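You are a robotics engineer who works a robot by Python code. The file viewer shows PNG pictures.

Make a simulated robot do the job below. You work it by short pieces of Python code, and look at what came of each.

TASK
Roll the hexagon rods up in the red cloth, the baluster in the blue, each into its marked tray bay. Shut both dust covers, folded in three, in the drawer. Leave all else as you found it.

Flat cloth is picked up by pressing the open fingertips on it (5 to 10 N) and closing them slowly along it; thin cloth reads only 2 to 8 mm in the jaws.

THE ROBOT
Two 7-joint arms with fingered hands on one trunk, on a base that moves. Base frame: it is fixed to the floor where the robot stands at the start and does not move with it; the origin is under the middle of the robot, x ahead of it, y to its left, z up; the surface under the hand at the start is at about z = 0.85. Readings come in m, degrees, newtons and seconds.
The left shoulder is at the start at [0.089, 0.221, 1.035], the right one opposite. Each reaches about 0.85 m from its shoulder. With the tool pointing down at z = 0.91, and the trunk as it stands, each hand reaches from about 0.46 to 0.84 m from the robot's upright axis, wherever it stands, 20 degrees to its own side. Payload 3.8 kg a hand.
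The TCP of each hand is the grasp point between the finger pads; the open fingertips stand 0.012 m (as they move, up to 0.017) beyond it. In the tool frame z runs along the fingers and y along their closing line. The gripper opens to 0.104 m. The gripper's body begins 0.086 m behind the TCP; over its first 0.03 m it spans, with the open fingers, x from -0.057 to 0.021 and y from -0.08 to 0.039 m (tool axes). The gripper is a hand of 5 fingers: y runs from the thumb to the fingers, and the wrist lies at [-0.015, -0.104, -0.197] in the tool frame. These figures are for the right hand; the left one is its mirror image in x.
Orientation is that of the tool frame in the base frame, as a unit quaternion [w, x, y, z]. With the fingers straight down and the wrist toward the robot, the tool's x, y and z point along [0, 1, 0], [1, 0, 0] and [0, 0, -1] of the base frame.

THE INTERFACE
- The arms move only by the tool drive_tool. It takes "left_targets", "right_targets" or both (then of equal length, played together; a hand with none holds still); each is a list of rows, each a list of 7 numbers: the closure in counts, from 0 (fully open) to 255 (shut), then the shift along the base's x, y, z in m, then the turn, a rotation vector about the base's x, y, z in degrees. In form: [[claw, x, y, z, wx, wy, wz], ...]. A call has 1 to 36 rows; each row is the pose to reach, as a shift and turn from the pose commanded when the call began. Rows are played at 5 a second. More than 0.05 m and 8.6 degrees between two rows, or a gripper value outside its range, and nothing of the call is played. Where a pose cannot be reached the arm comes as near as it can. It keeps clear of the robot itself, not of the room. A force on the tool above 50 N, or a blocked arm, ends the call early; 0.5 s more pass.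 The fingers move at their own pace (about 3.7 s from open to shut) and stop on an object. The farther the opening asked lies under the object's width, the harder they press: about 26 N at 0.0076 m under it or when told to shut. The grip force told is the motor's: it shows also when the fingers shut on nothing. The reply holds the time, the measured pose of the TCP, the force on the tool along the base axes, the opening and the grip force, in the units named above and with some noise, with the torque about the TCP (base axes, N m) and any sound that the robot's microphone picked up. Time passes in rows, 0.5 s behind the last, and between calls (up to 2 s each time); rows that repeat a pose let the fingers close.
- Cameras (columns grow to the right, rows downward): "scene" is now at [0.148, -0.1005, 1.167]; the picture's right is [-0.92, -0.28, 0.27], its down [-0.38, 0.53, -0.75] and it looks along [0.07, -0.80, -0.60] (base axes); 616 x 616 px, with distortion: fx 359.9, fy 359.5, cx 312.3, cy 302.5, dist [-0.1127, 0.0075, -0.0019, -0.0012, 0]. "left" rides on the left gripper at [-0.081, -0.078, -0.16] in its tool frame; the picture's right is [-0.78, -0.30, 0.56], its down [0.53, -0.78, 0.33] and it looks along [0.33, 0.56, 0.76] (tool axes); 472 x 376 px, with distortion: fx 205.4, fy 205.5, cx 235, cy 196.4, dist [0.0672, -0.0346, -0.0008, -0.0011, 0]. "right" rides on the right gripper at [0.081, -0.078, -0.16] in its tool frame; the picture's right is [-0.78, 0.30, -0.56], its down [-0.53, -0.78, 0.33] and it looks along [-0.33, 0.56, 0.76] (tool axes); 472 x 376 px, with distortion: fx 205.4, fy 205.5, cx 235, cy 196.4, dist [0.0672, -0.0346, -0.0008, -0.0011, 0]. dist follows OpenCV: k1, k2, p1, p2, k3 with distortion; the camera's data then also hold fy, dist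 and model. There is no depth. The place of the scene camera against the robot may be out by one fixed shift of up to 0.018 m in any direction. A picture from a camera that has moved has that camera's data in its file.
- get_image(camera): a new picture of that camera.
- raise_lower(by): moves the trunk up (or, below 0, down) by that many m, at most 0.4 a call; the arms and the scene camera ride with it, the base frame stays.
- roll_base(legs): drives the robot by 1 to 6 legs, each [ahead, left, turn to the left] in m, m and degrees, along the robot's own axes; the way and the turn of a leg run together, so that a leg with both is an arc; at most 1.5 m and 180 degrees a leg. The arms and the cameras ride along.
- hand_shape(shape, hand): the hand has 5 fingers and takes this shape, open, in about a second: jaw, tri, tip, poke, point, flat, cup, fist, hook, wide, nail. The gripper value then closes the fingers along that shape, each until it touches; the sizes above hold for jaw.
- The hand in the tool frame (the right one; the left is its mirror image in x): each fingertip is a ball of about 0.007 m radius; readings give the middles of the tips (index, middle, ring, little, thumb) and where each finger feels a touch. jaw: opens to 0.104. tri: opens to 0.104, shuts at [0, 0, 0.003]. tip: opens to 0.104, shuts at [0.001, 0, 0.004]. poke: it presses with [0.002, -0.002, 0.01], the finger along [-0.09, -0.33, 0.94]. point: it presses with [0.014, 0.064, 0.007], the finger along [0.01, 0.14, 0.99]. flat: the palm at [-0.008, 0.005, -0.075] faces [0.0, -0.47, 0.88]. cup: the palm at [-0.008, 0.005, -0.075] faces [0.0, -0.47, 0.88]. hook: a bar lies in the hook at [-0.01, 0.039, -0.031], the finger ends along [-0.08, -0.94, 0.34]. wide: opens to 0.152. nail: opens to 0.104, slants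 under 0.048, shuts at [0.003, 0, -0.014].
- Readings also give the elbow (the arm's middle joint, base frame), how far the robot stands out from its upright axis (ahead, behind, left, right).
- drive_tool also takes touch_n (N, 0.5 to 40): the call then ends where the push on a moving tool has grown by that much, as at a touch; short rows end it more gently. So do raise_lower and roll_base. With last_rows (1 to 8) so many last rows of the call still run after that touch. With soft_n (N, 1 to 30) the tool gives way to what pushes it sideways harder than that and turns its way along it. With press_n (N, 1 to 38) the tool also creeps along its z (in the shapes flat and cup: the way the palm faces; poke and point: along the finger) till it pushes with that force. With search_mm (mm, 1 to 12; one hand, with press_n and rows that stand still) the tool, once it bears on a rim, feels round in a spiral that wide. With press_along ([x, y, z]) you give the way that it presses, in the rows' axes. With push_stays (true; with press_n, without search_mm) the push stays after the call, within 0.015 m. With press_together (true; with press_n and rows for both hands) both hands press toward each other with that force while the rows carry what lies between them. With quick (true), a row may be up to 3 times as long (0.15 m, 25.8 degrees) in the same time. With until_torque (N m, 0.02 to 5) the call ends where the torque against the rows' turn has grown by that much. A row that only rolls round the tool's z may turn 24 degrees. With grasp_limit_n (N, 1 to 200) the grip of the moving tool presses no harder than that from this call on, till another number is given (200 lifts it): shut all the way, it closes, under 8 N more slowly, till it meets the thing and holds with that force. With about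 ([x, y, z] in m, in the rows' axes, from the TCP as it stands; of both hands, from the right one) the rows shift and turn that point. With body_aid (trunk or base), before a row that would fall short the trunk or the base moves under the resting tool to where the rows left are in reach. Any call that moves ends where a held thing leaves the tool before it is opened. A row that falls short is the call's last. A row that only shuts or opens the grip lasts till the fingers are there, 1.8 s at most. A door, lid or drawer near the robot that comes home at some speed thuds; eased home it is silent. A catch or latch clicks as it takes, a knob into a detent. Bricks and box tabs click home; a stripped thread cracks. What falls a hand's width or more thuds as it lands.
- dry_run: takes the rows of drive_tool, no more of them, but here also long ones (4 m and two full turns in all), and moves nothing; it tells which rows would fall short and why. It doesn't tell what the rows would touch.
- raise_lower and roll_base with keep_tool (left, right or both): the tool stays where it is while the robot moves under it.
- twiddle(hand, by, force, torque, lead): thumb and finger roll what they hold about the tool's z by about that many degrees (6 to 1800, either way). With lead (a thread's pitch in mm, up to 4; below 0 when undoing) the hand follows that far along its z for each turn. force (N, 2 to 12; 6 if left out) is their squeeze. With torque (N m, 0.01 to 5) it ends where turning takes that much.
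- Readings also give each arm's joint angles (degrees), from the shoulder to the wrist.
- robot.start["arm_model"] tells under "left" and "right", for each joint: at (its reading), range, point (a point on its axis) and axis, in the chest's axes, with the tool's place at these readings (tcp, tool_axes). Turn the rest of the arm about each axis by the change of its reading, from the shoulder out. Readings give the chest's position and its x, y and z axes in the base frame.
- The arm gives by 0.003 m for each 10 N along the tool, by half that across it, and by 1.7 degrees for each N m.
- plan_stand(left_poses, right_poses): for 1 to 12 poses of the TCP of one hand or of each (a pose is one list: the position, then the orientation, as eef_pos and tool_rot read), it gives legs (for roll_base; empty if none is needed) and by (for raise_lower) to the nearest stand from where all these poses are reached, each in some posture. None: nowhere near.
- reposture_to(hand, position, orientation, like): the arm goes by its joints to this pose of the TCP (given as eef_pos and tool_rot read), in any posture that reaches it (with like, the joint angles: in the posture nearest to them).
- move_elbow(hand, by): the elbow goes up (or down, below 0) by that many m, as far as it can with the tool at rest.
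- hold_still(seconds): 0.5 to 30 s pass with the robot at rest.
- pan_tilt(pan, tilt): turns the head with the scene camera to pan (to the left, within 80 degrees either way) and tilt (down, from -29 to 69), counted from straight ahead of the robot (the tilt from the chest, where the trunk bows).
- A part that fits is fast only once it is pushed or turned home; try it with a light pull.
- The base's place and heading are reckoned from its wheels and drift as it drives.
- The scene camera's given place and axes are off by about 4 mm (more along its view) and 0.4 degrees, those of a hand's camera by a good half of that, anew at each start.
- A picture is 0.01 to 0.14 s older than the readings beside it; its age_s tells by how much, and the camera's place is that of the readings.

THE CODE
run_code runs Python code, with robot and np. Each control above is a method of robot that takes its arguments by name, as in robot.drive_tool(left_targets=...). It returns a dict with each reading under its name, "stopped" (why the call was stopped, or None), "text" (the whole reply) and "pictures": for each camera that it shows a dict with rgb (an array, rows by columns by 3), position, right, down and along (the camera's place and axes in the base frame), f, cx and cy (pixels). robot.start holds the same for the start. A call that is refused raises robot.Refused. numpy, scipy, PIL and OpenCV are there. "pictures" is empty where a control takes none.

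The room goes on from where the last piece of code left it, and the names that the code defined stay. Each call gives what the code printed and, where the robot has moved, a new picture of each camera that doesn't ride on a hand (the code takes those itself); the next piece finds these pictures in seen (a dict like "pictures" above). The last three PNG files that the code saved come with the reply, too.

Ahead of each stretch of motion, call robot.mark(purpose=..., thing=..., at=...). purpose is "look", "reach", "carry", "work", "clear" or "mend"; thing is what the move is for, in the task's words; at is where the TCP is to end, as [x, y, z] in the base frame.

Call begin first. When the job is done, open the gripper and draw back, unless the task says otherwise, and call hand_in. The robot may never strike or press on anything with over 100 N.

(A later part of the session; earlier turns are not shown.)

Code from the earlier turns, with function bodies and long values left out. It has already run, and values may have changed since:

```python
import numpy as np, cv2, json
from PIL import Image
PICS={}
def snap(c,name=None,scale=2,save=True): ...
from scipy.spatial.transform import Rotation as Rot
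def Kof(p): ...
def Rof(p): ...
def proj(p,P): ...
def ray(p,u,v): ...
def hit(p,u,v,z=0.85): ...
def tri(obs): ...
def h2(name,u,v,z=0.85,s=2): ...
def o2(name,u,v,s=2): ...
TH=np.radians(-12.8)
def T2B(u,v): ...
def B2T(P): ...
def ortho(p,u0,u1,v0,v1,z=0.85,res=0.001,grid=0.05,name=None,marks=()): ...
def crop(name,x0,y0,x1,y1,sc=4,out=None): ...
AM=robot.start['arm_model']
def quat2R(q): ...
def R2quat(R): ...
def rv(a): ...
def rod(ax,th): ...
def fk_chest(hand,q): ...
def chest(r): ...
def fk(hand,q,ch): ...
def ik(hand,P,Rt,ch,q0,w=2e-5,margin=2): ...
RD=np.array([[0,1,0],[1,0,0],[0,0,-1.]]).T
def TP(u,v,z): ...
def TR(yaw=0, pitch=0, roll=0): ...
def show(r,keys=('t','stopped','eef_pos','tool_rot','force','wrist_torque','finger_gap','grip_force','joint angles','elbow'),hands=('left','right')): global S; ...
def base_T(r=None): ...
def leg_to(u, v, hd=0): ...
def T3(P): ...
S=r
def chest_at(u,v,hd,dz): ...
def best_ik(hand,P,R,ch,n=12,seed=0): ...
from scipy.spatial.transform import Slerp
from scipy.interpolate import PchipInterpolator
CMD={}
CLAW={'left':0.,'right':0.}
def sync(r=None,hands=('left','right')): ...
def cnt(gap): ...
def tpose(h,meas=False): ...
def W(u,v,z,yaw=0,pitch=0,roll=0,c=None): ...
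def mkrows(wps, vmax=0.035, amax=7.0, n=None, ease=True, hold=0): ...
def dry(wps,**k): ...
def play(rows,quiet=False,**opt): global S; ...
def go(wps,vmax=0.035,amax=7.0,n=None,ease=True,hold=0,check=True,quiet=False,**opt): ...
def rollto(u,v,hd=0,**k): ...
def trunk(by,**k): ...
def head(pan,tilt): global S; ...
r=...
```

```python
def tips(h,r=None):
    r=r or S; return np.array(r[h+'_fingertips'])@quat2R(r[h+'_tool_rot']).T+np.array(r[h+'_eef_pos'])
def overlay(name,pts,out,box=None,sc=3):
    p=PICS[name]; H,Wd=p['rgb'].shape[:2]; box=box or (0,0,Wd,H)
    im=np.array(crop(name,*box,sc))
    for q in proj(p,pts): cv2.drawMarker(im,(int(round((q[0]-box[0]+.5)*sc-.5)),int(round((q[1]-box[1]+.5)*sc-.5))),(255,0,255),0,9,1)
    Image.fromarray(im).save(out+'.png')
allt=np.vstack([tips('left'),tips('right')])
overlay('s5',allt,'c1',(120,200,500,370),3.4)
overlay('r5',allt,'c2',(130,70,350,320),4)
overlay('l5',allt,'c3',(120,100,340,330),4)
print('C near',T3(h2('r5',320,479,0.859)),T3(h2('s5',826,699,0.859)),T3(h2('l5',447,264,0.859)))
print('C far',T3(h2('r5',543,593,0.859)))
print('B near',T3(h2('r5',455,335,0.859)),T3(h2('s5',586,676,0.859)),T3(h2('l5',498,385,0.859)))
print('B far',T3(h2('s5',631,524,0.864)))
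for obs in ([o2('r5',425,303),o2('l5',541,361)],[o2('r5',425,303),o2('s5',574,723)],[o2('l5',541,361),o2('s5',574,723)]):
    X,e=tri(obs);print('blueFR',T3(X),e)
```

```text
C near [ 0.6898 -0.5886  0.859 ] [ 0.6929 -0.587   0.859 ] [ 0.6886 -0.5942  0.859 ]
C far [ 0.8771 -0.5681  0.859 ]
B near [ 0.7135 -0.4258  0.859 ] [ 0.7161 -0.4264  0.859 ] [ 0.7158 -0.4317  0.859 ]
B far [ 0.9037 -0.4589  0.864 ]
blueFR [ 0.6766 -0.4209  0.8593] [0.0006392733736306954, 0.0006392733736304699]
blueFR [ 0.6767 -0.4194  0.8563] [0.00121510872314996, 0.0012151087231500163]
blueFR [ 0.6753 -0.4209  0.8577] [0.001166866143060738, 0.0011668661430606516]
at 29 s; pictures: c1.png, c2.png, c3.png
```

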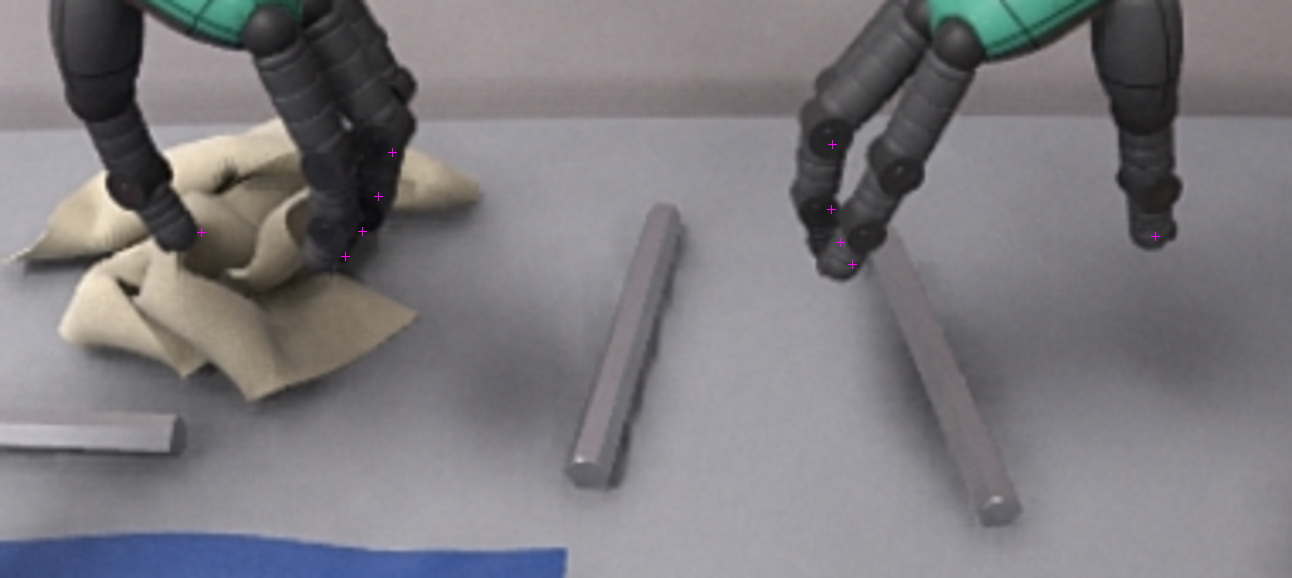

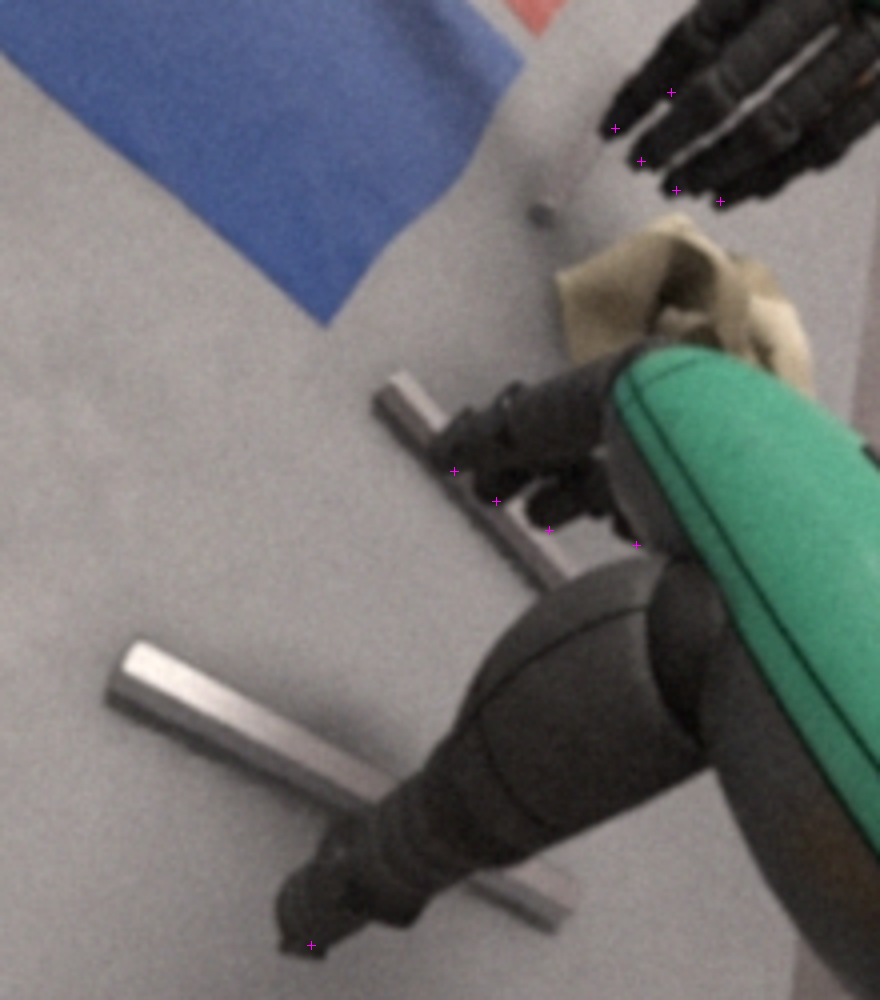

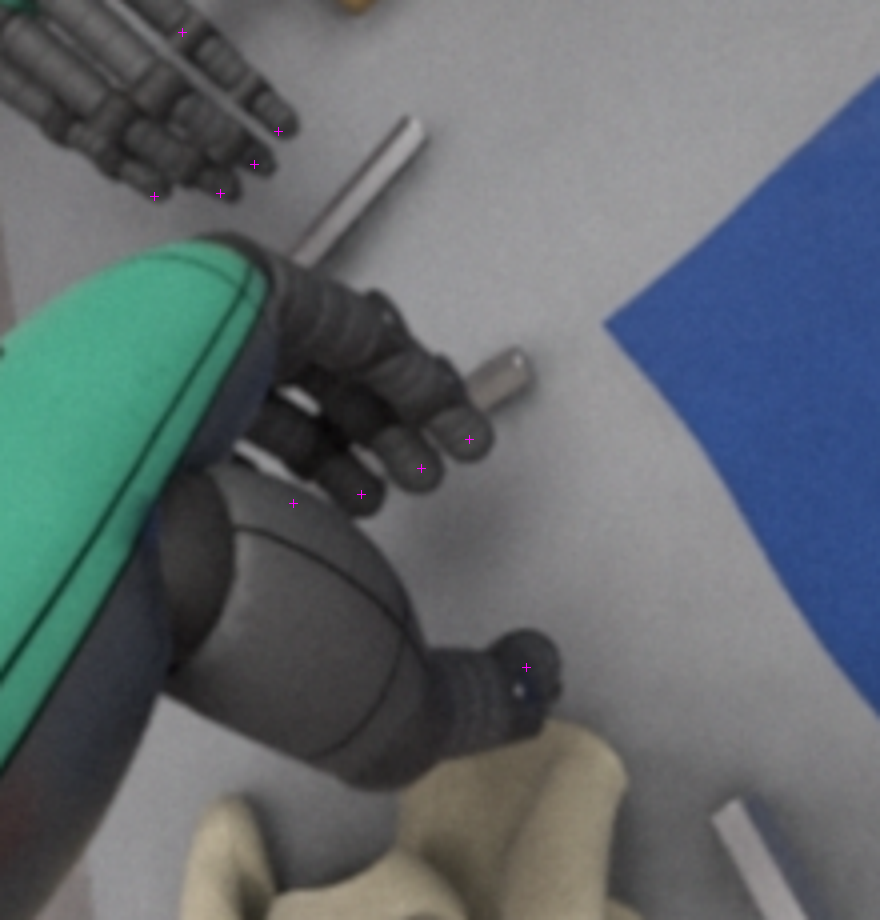

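```python
robot.mark(purpose='reach',thing='hexagon rod',at=TP(0.781,-0.579,0.866).tolist())
go({'right':[W(0.775,-0.579,0.92,96.3,c=cnt(0.06)),W(0.781,-0.579,0.885,96.3,c=cnt(0.042))]},vmax=0.015)
r=go({'right':[W(0.781,-0.579,0.855,96.3)]},n=8,ease=False,touch_n=2.0)
print(tips('right')[:,2])
snap('right','r6')
```

```text
t 31.4 stopped: None
right T [ 0.7819 -0.578   0.8825] F [-0.3, -0.1, 0.2] Tq [-0.01, -0.04, -0.01] gap 0.04 gf 0.1 q [83.5, 19.3, -40.0, 52.2, 83.6, -98.6, -70.4]
  > right joints allow a turn about the tool's z of: [210.0, -20.0]
t 33.2 stopped: stopped in row 7 (right hand): the force on the tool changed by as much as was asked; the commanded pose now lies on the row's line, as far along as the tool got
right T [ 0.7822 -0.5781  0.8647] F [-0.3, -0.4, 0.2] Tq [0.05, -0.04, -0.03] gap 0.0417 gf 0.2 q [81.9, 19.2, -40.1, 52.0, 82.9, -97.3, -71.6]
  > right joints allow a turn about the tool's z of: [210.0, -20.0]
  > stopped in row 7 (right hand): the force on the tool changed by as much as was asked; the commanded pose now lies on the row's line, as far along as the tool got
[0.8606 0.86   0.8643 0.8762 0.8621]
at 33 s; pictures: scene, r6.png
```

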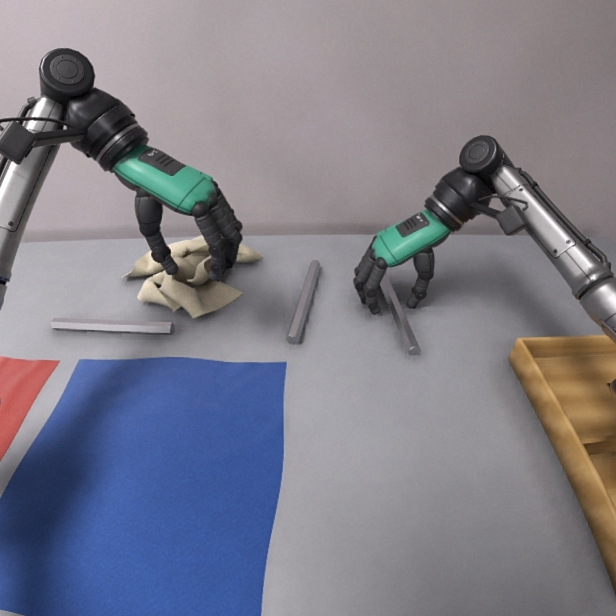

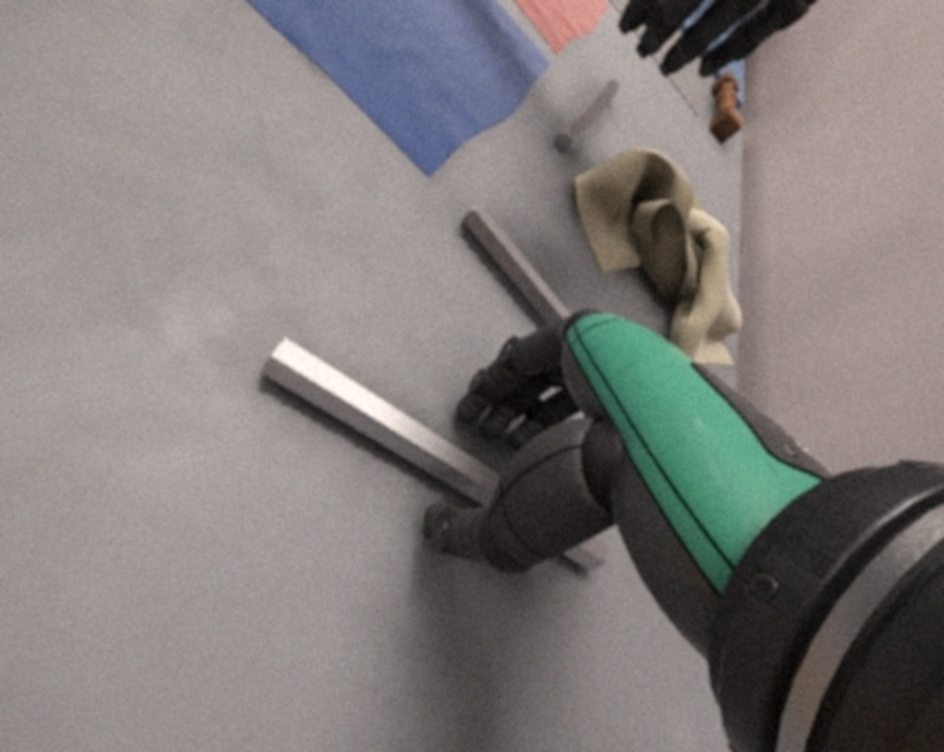

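```python
ZT=0.853
a=T3(h2('r6',274,359,ZT+0.009)); b=T3(h2('r6',596,560,ZT+0.009)); print(a,b,(a+b)/2,np.linalg.norm(a-b))
print(T3(h2('r6',285,340,ZT+0.017)),T3(h2('r6',263,376,ZT+0.009)))
def grip(hands,gap,n=6,**opt):
    hands=[hands] if isinstance(hands,str) else hands
    c=cnt(gap) if gap is not None else 255
    return play({h:np.array([[c,0,0,0,0,0,0]]*n,float) for h in hands},**opt)
grip('right',0.0,2)
print(S['right_fingertips'])
robot.mark(purpose='carry',thing='hexagon rod',at=TP(0.49,0.04,0.868).tolist())
go({'right':[W(0.781,-0.579,0.905,96.3)]},vmax=0.015)
snap('right','r7'); snap('scene','s7')
```

```text
[ 0.6885 -0.5864  0.862 ] [ 0.875  -0.5698  0.862 ] [ 0.7817 -0.5781  0.862 ] 0.1872614436802244
[ 0.6875 -0.5811  0.87  ] [ 0.69   -0.5947  0.862 ]
t 35.5 stopped: None
right T [ 0.7815 -0.5777  0.8673] F [-0.7, 0.5, 6.0] Tq [-0.03, -0.05, 0.05] gap 0.0106 gf 8.0 q [81.9, 19.2, -40.0, 52.1, 83.1, -97.4, -71.6]
  > left_mean force: [-0.16, -0.19, 0.18]
  > right_mean force: [-0.35, -0.31, 1.81]
  > right_touch: [[0.0057, 0.0083, 0.0047], [-0.0115, 0.007, 0.0058], [-0.0286, 0.0032, 0.0031], -, [0.0001, -0.009, 0.0051]]
  > right joints allow a turn about the tool's z of: [210.0, -20.0]
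[[0.0061, 0.0112, 0.0026], [-0.0118, 0.011, 0.0024], [-0.0269, 0.0087, 0.0002], [-0.0434, 0.0108, -0.0114], [0.0008, -0.0124, 0.0016]]
t 36.6 stopped: stopped in row 4 (right hand): the held thing left the tool; the commanded pose is now the measured one
right T [ 0.7812 -0.5787  0.9014] F [-0.2, 0.3, 0.0] Tq [-0.05, -0.03, -0.01] gap 0.0042 gf 0.1 q [84.9, 19.1, -39.1, 52.5, 83.4, -100.3, -69.8]
  > right joints allow a turn about the tool's z of: [210.0, -20.0]
  > stopped in row 4 (right hand): the held thing left the tool; the commanded pose is now the measured one
at 37 s; pictures: scene, r7.png, s7.png
```

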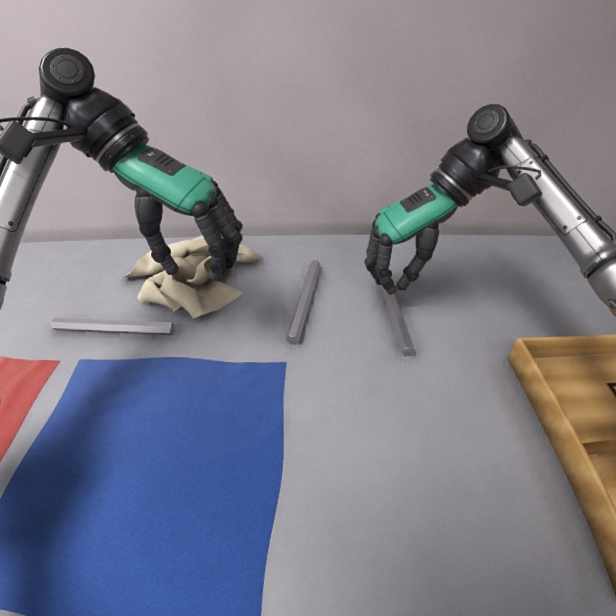

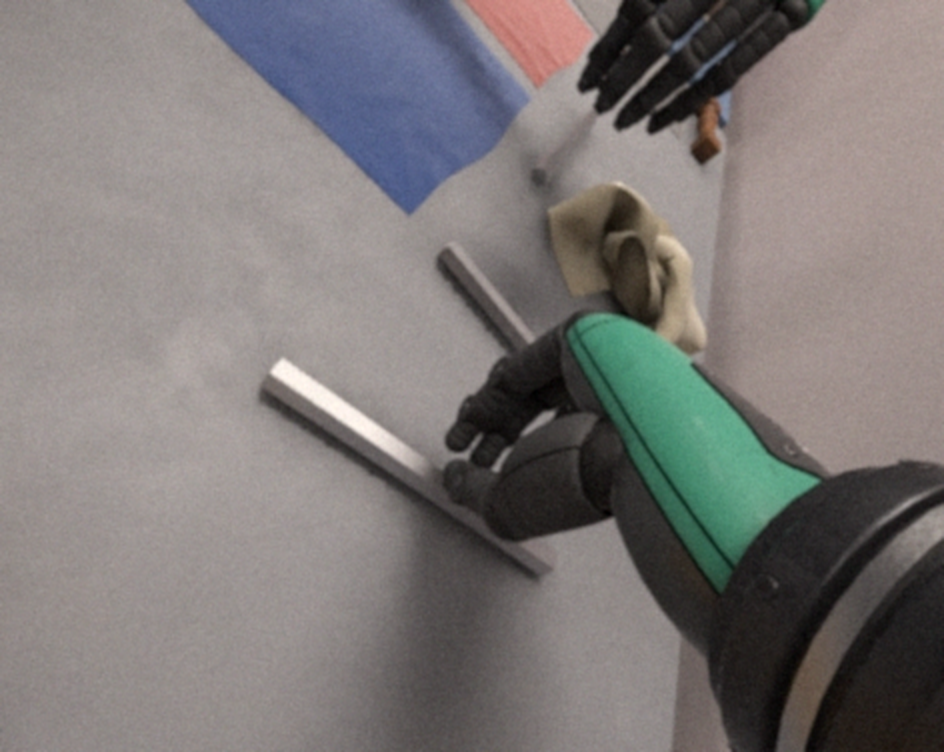

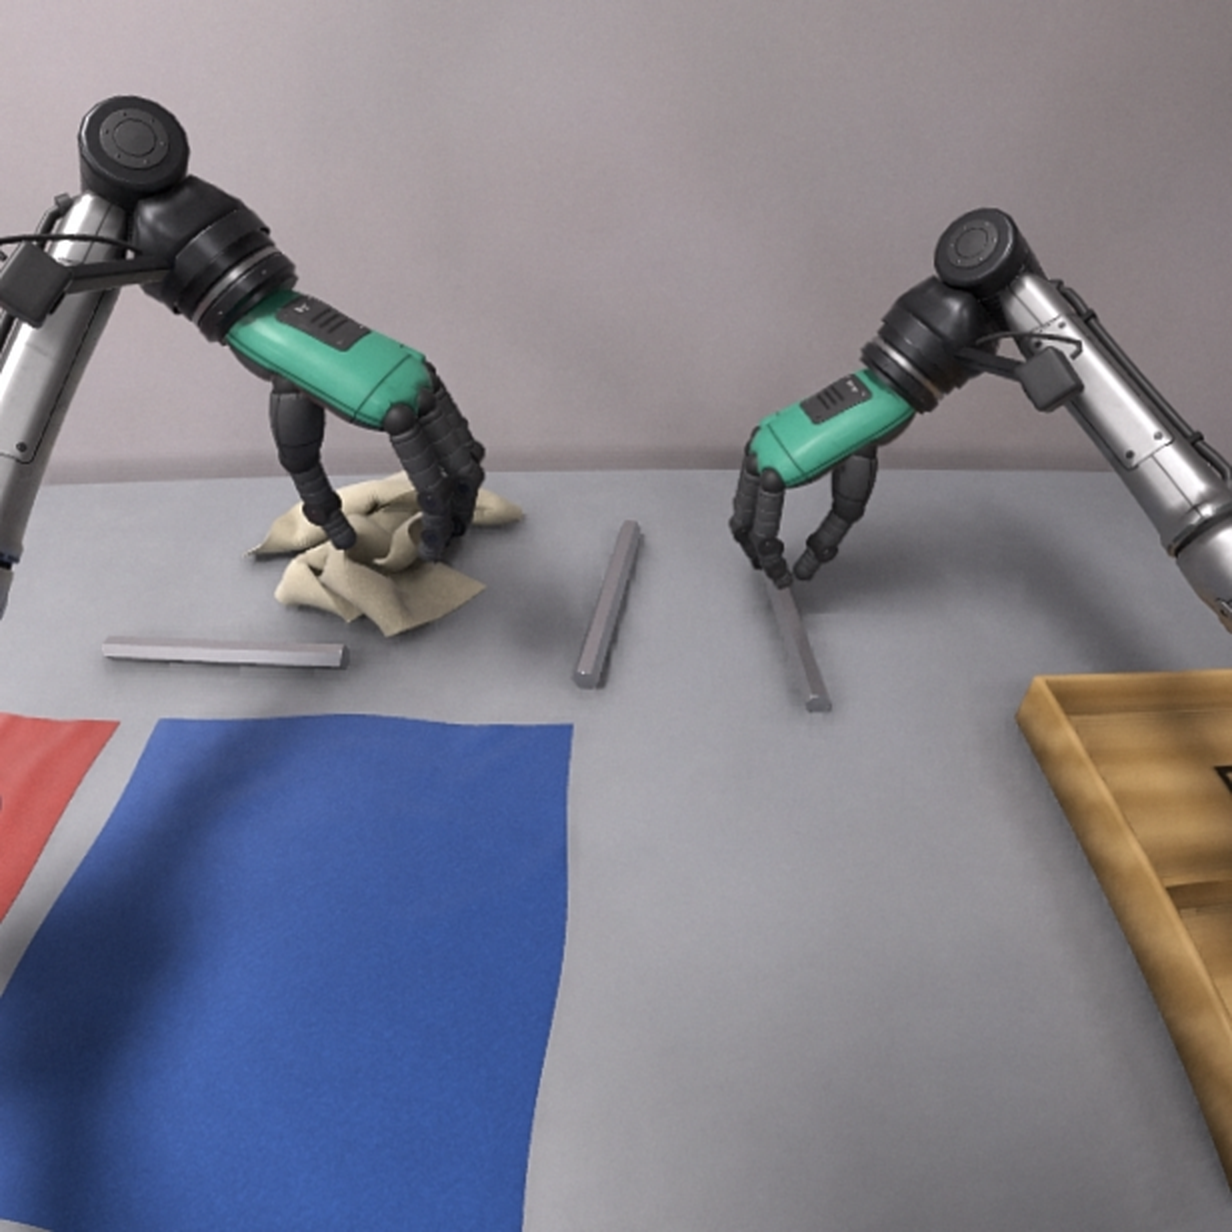

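```python
a=T3(h2('r7',273,378,ZT+0.008)); b=T3(h2('r7',547,563,ZT+0.008)); print(a,b,(a+b)/2,np.degrees(np.arctan2(b[1]-a[1],b[0]-a[0])))
robot.mark(purpose='mend',thing='hexagon rod',at=TP(0.781,-0.578,0.863).tolist())
go({'right':[W(0.780,-0.578,0.893,94.5,c=cnt(0.034))]},n=1,hold=3)
go({'right':[W(0.780,-0.578,0.866,94.5)]},vmax=0.012)
def still(hands,n,c=None):
    hands=[hands] if isinstance(hands,str) else hands
    return {h:np.array([[CLAW[h] if c is None else c,0,0,0,0,0,0]]*n,float) for h in hands}
r=play(still('right',6),press_n=6)
print(S['right_fingertips'],tips('right')[:,2])
snap('right','r8')
```

```text
[ 0.6884 -0.579   0.861 ] [ 0.8749 -0.5704  0.861 ] [ 0.7817 -0.5747  0.861 ] 2.6373918260004796
t 38.5 stopped: None
right T [ 0.7799 -0.577   0.8938] F [-0.4, -0.1, 0.4] Tq [-0.01, -0.06, -0.01] gap 0.0336 gf 0.1 q [83.0, 20.0, -38.8, 55.3, 82.8, -98.6, -67.0]
  > left_mean force: [0.04, -0.14, 0.25]
  > right_mean force: [-0.55, 0.09, 0.14]
  > right joints allow a turn about the tool's z of: [210.0, -20.0]
t 39.4 stopped: None
right T [ 0.7803 -0.5772  0.8661] F [0.1, -0.1, 0.0] Tq [0.01, 0.02, 0.01] gap 0.0336 gf 0.1 q [80.3, 20.1, -39.0, 55.4, 82.1, -96.5, -68.7]
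  > right joints allow a turn about the tool's z of: [210.0, -20.0]
t 40.8 stopped: None
right T [ 0.7799 -0.577   0.8648] F [0.2, 0.1, 6.5] Tq [0.2, 0.02, -0.01] gap 0.0333 gf 0.0 q [80.1, 20.1, -38.9, 55.3, 82.1, -96.3, -69.0]
  > left_mean force: [-0.01, -0.16, 0.2]
  > right_mean force: [0.39, -0.33, 4.65]
  > right_touch: [[0.0104, 0.0251, 0.012], -, -, -, -]
  > right joints allow a turn about the tool's z of: [210.0, -20.0]
[[0.0056, 0.0235, 0.0038], [-0.011, 0.0238, 0.0039], [-0.0286, 0.0239, -0.0003], [-0.0439, 0.0274, -0.0125], [0.0, -0.0246, 0.0026]] [0.8611 0.861  0.8653 0.8776 0.8621]
at 41 s; pictures: scene, r8.png
```

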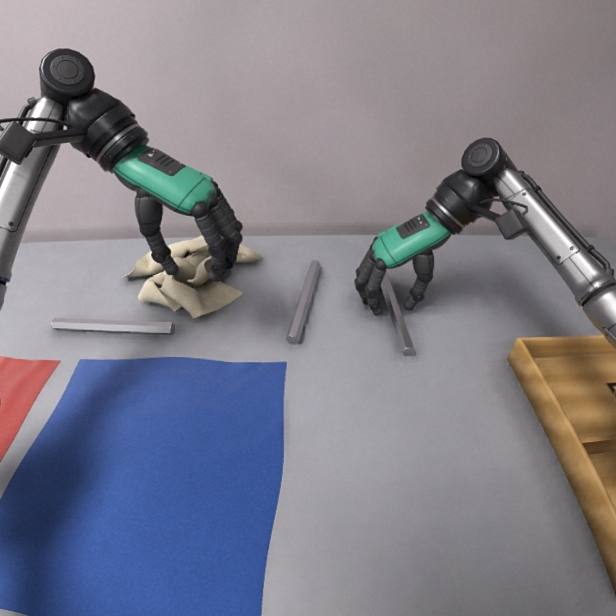

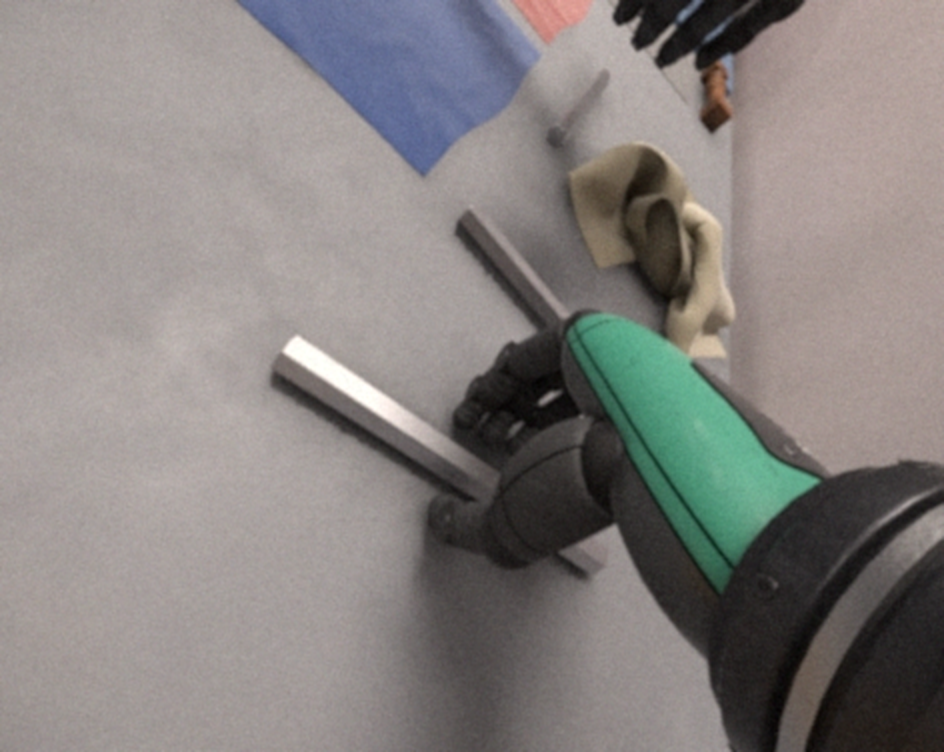

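```python
r=play(still('right',5,255),press_n=8,grasp_limit_n=12)
print(S['right_fingertips'],tips('right')[:,2])
snap('right','r8')
```

```text
t 43.0 stopped: None
right T [ 0.7796 -0.576   0.8646] F [0.4, 0.9, 8.6] Tq [0.07, 0.03, 0.02] gap 0.0123 gf 11.5 q [80.0, 20.1, -38.9, 55.4, 82.1, -96.2, -69.0]
  > left_mean force: [-0.06, -0.17, 0.2]
  > right_mean force: [0.1, 1.1, 7.6]
  > right_touch: [[0.0085, 0.0114, 0.0076], [-0.0108, 0.0073, 0.0036], [-0.0267, 0.004, 0.0027], -, [0.0002, -0.0112, 0.0042]]
  > right joints allow a turn about the tool's z of: [210.0, -20.0]
[[0.0053, 0.0132, 0.005], [-0.0105, 0.0114, 0.0043], [-0.0268, 0.0094, -0.0003], [-0.0427, 0.0088, -0.0121], [0.0008, -0.0158, 0.003]] [0.8596 0.8604 0.8651 0.877  0.8615]
at 43 s; pictures: scene, r8.png
```

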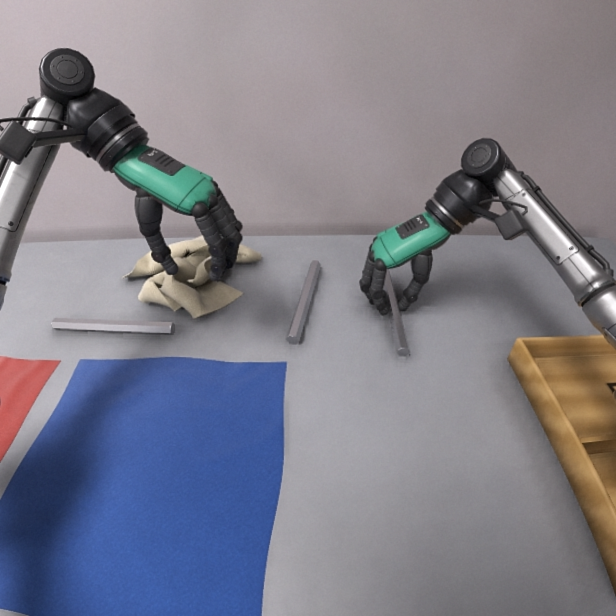

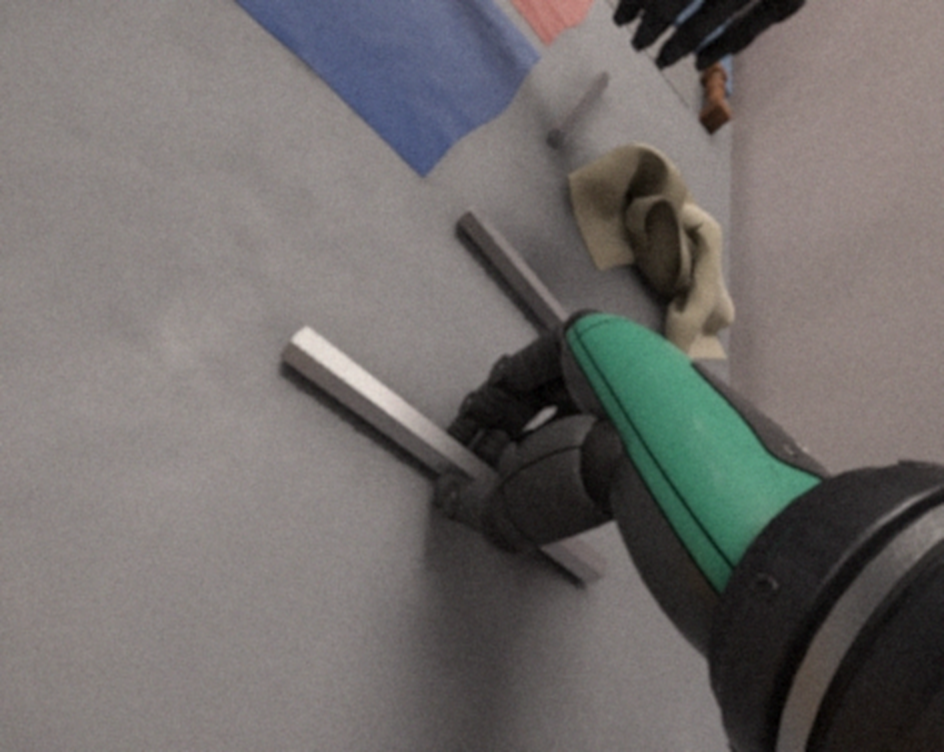

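```python
robot.mark(purpose='carry',thing='hexagon rod',at=TP(0.49,0.04,0.868).tolist())
r=go({'right':[W(0.780,-0.577,0.890,94.5)]},n=5,ease=False,hold=2,grasp_limit_n=14)
print(S['right_fingertips'])
snap('right','r8')
```

```text
t 44.4 stopped: stopped in row 6 (right hand): the held thing left the tool; the commanded pose is now the measured one
right T [ 0.7797 -0.5779  0.8854] F [-0.2, -0.3, 0.1] Tq [0.02, -0.03, -0.01] gap 0.005 gf 0.0 q [82.3, 19.7, -38.5, 54.6, 82.3, -98.5, -67.6]
  > right joints allow a turn about the tool's z of: [140.0, -20.0]
  > stopped in row 6 (right hand): the held thing left the tool; the commanded pose is now the measured one
[[0.0064, 0.0071, 0.0034], [-0.0099, 0.006, 0.0033], [-0.0271, 0.0048, -0.0005], [-0.0421, 0.0072, -0.0121], [-0.0006, -0.0043, 0.0019]]
at 44 s; pictures: scene, r8.png
```

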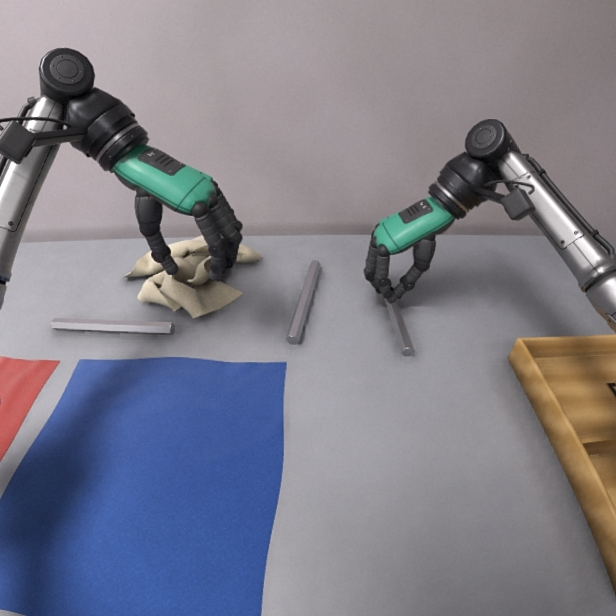

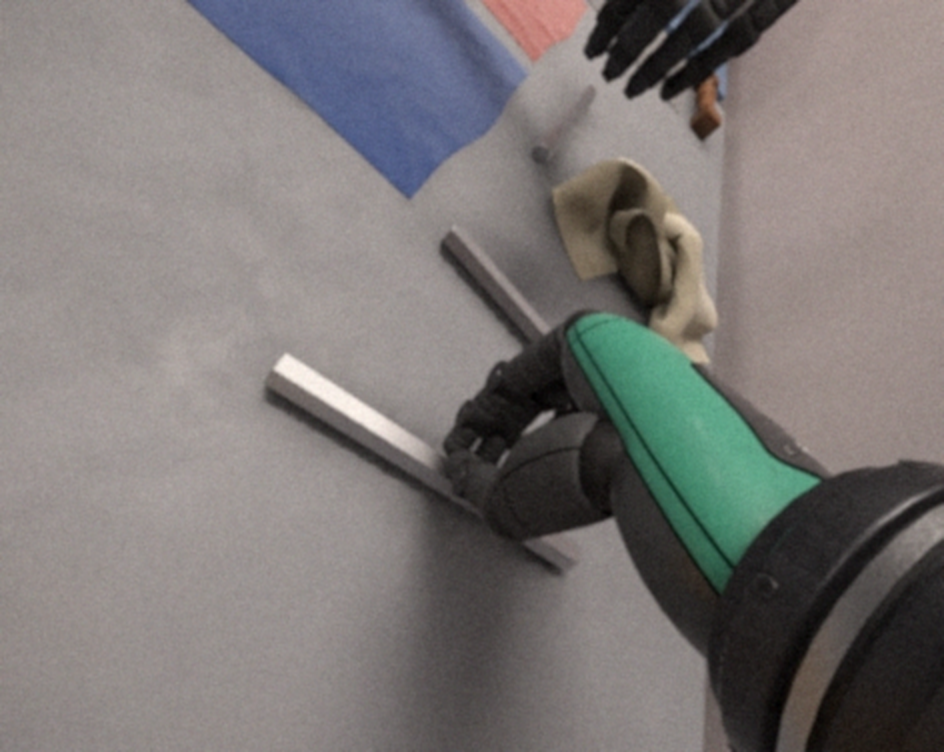

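```python
a=T3(h2('r8',276,374,ZT+0.008)); b=T3(h2('r8',570,558,ZT+0.008)); print(a,b,(a+b)/2,np.degrees(np.arctan2(b[1]-a[1],b[0]-a[0])))
def shape(h,s):
    r=robot.hand_shape(shape=s,hand=h); CLAW[h]=0.; show(r,hands=(h,)); print(r[h+'_fingertips']); return r
robot.mark(purpose='mend',thing='hexagon rod',at=TP(0.781,-0.576,0.855).tolist())
go({'right':[W(0.781,-0.576,0.897,93)]},n=1,quiet=True)
shape('right','nail')
grip('right',0.028,3)
print(S['right_fingertips'],tips('right'))
snap('right','r8'); snap('scene','s8',save=False); crop('s8',320,160,500,380,4,'c1')
```

```text
[ 0.6878 -0.5785  0.861 ] [ 0.8741 -0.5706  0.861 ] [ 0.781  -0.5745  0.861 ] 2.4196673387703016
t 46.0 stopped: None
right T [ 0.7807 -0.5764  0.897 ] F [0.1, -0.1, -0.1] Tq [0.0, 0.01, -0.01] gap 0.0952 gf 0.1 q [82.9, 19.8, -38.1, 55.7, 82.1, -98.6, -65.8]
[[0.001, 0.0519, 0.0039], [-0.0091, -0.0055, -0.0443], [-0.025, -0.0079, -0.0531], [-0.0365, -0.0093, -0.0577], [-0.0002, -0.0553, 0.0031]]
t 48.6 stopped: None
right T [ 0.7808 -0.5763  0.8969] F [0.2, 0.0, -0.2] Tq [0.0, 0.03, 0.0] gap 0.0288 gf 0.0 q [82.9, 19.8, -38.1, 55.7, 82.1, -98.6, -65.8]
  > left_mean force: [-0.14, -0.19, 0.07]
  > right_mean force: [0.14, -0.05, -0.11]
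  > right joints allow a turn about the tool's z of: [210.0, -20.0]
[[0.0013, 0.0212, -0.0147], [-0.009, -0.0034, -0.0473], [-0.0247, -0.0064, -0.0551], [-0.036, -0.0073, -0.0616], [0.001, -0.0222, -0.0151]] [[ 0.6359 -0.7138  0.9116]
 [ 0.642  -0.7397  0.9442]
 [ 0.657  -0.7453  0.952 ]
 [ 0.668  -0.748   0.9585]
 [ 0.629  -0.7567  0.912 ]]
at 49 s; pictures: scene, r8.png, c1.png
```

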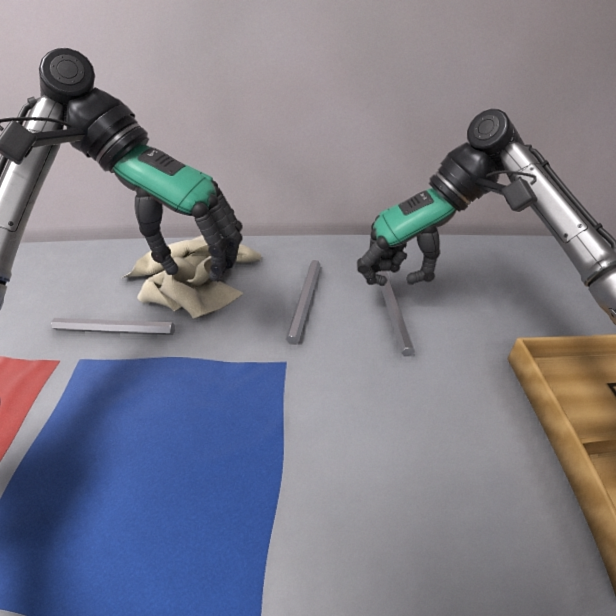

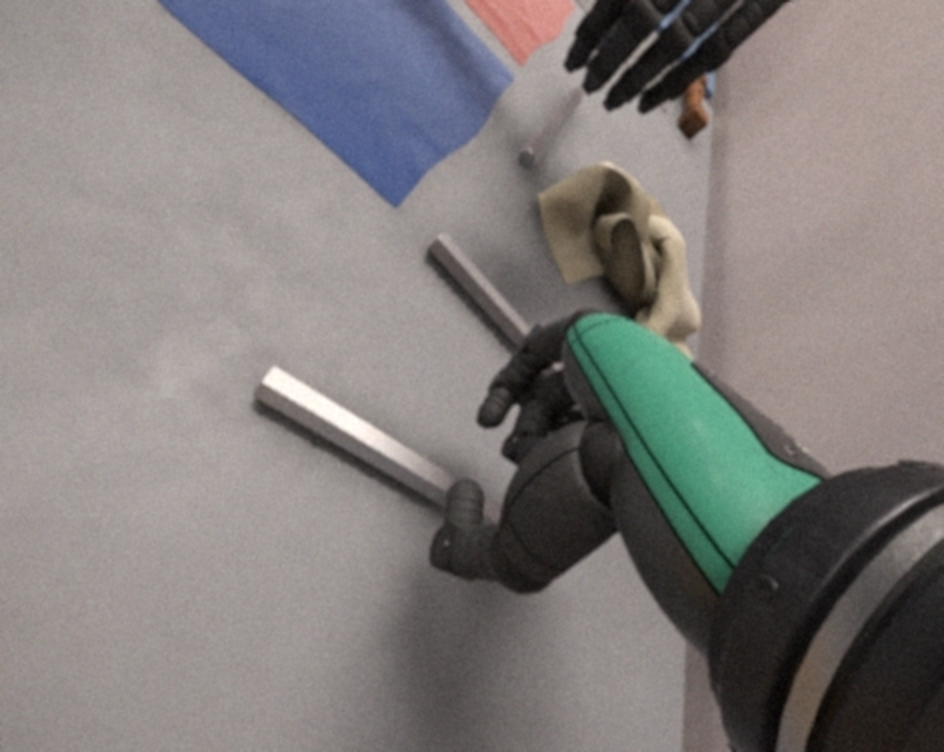

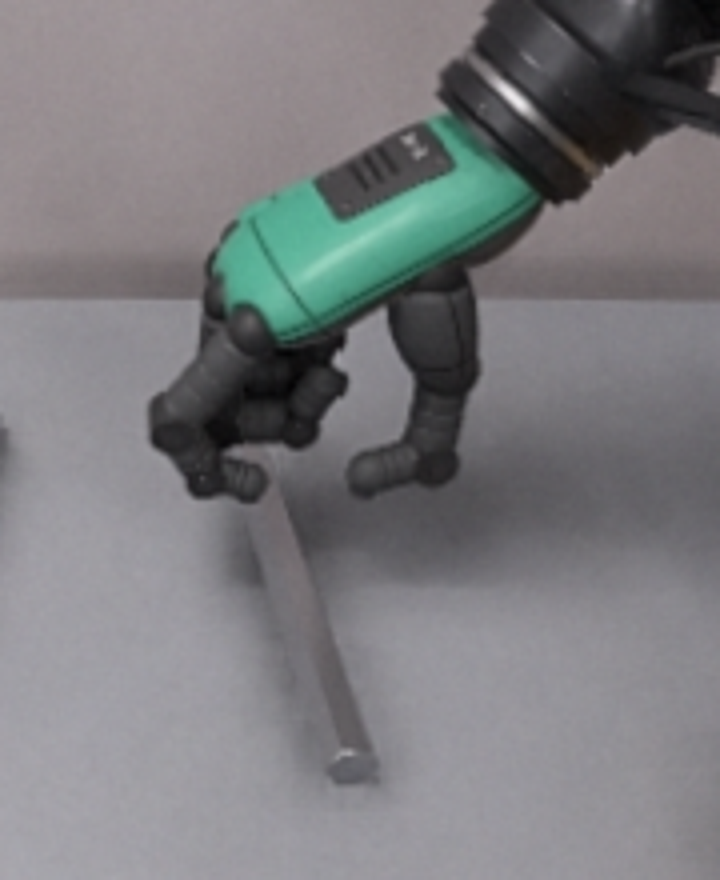

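```python
go({'right':[W(0.782,-0.575,0.849,92.5)]},vmax=0.015)
r=play(still('right',4),press_n=3)
print(S['right_fingertips'],tips('right')[:,2])
r=play(still('right',5,255),press_n=3,grasp_limit_n=10)
print(S['right_fingertips'],tips('right')[:,2])
snap('right','r8'); snap('scene','s8',save=False); crop('s8',320,160,500,380,4,'c1')
```

```text
t 50.1 stopped: None
right T [ 0.7817 -0.5753  0.8483] F [-0.2, 0.8, -0.3] Tq [-0.1, -0.01, 0.01] gap 0.0288 gf 0.0 q [78.3, 19.9, -38.5, 55.6, 80.6, -94.7, -68.4]
  > right joints allow a turn about the tool's z of: [200.0, -20.0]
t 51.2 stopped: None
right T [ 0.7818 -0.575   0.8451] F [0.6, 0.0, 2.3] Tq [0.02, 0.08, 0.04] gap 0.0288 gf 0.0 q [78.1, 19.7, -38.5, 55.3, 80.4, -94.3, -68.8]
  > left_mean force: [-0.14, -0.2, 0.07]
  > right_mean force: [-0.01, 0.41, 0.55]
  > right_touch: [[0.0057, 0.0173, -0.0072], -, -, -, -]
  > right joints allow a turn about the tool's z of: [210.0, -20.0]
[[0.0012, 0.0209, -0.0152], [-0.009, -0.0034, -0.0473], [-0.0247, -0.0064, -0.0551], [-0.036, -0.0073, -0.0616], [0.001, -0.0222, -0.0151]] [0.8603 0.8924 0.9002 0.9067 0.8602]
t 53.8 stopped: None
right T [ 0.7821 -0.5751  0.8458] F [-0.4, -0.5, 3.7] Tq [0.0, 0.0, 0.0] gap 0.0101 gf 9.7 q [78.2, 19.7, -38.5, 55.3, 80.4, -94.4, -68.7]
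  > left_mean force: [-0.15, -0.18, 0.08]
  > right_mean force: [-0.16, -0.21, 3.46]
  > right_touch: [[0.0045, 0.0065, -0.0143], -, -, -, [0.003, -0.0116, -0.0131]]
  > right joints allow a turn about the tool's z of: [210.0, -20.0]
[[0.0028, 0.0117, -0.0137], [-0.0078, -0.0037, -0.0579], [-0.0254, -0.0065, -0.0653], [-0.0363, -0.0057, -0.0703], [0.0025, -0.0165, -0.0144]] [0.8595 0.9037 0.9111 0.9161 0.8602]
at 54 s; pictures: scene, r8.png, c1.png
```

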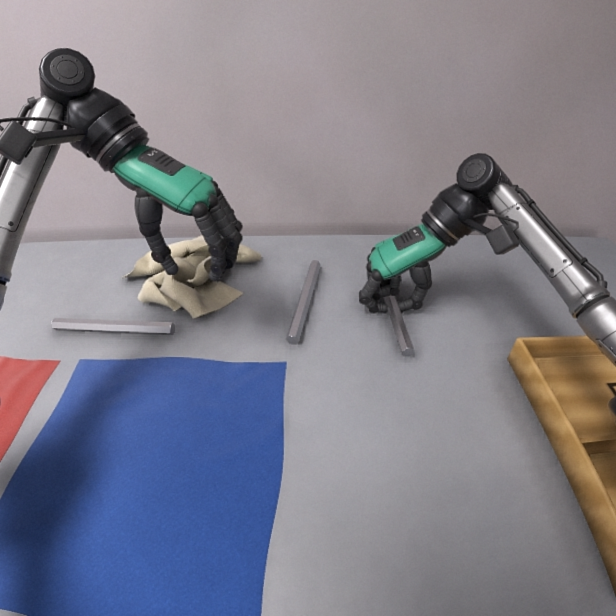

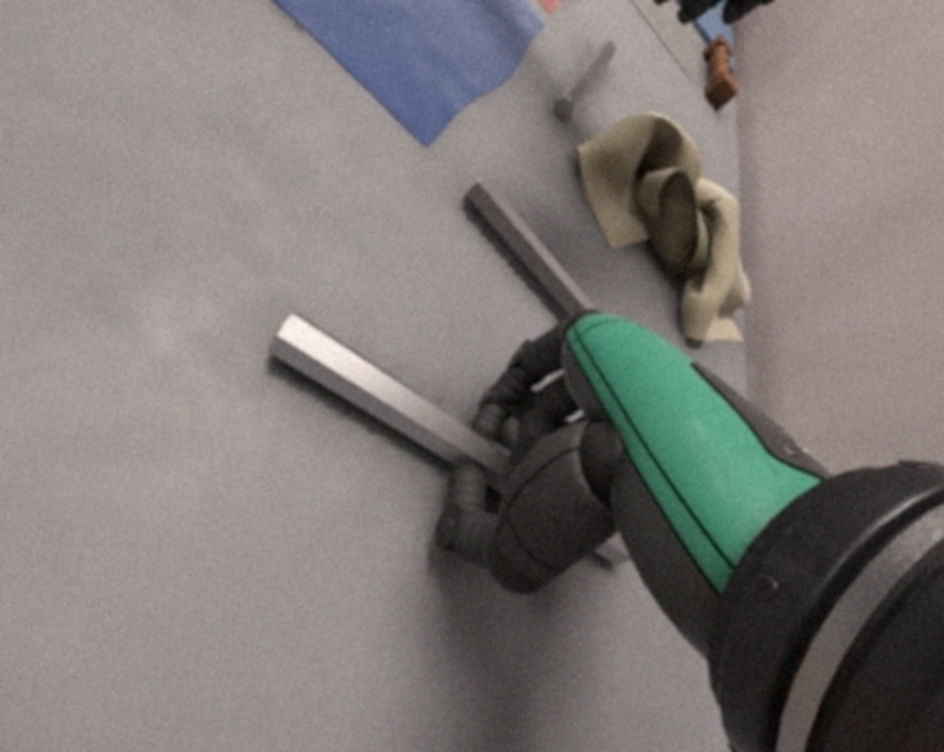

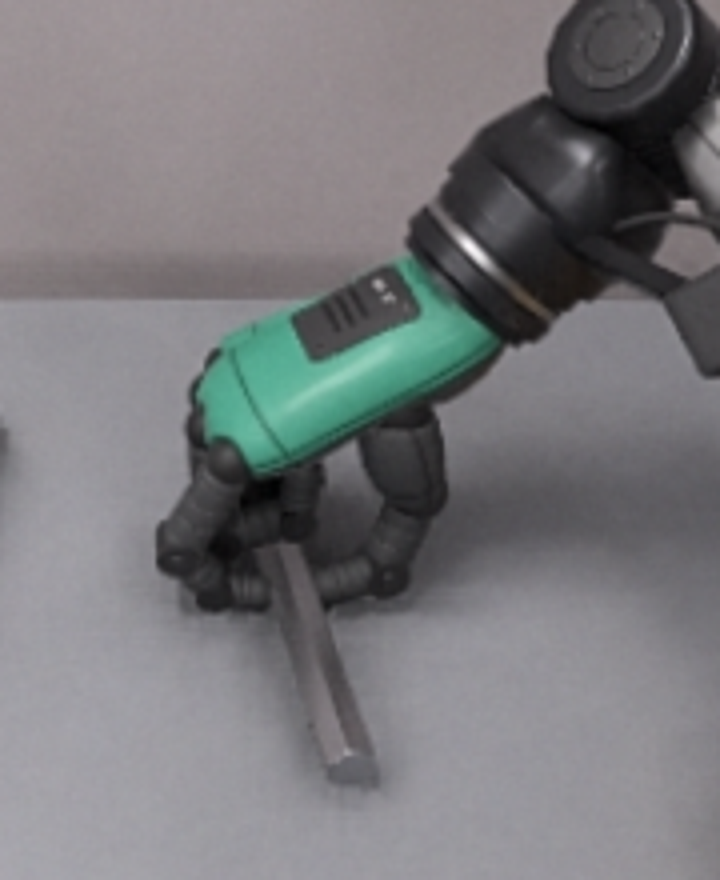

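```python
robot.mark(purpose='carry',thing='hexagon rod',at=TP(0.49,0.04,0.85).tolist())
r=go({'right':[W(0.782,-0.575,0.868,92.5)]},n=4,ease=False,hold=3)
print(S['right_fingertips'])
snap('right','r8'); snap('scene','s8',save=False); crop('s8',320,160,500,380,4,'c1')
```

```text
t 55.3 stopped: None
right T [ 0.7821 -0.5745  0.8671] F [-0.2, 0.2, -1.4] Tq [0.0, -0.02, 0.0] gap 0.0095 gf 10.1 q [79.7, 19.8, -37.9, 56.3, 80.6, -96.0, -66.5]
  > left_mean force: [-0.3, -0.08, 0.26]
  > right_mean force: [-0.16, 0.22, -1.34]
  > right_touch: [[0.003, 0.0074, -0.0149], -, -, -, [0.0034, -0.011, -0.0132]]
  > right joints allow a turn about the tool's z of: [140.0, -20.0]
[[0.0025, 0.0107, -0.0129], [-0.0092, -0.0022, -0.0578], [-0.0249, -0.005, -0.0658], [-0.037, -0.0043, -0.0698], [0.0031, -0.0164, -0.0139]]
at 55 s; pictures: scene, r8.png, c1.png
```

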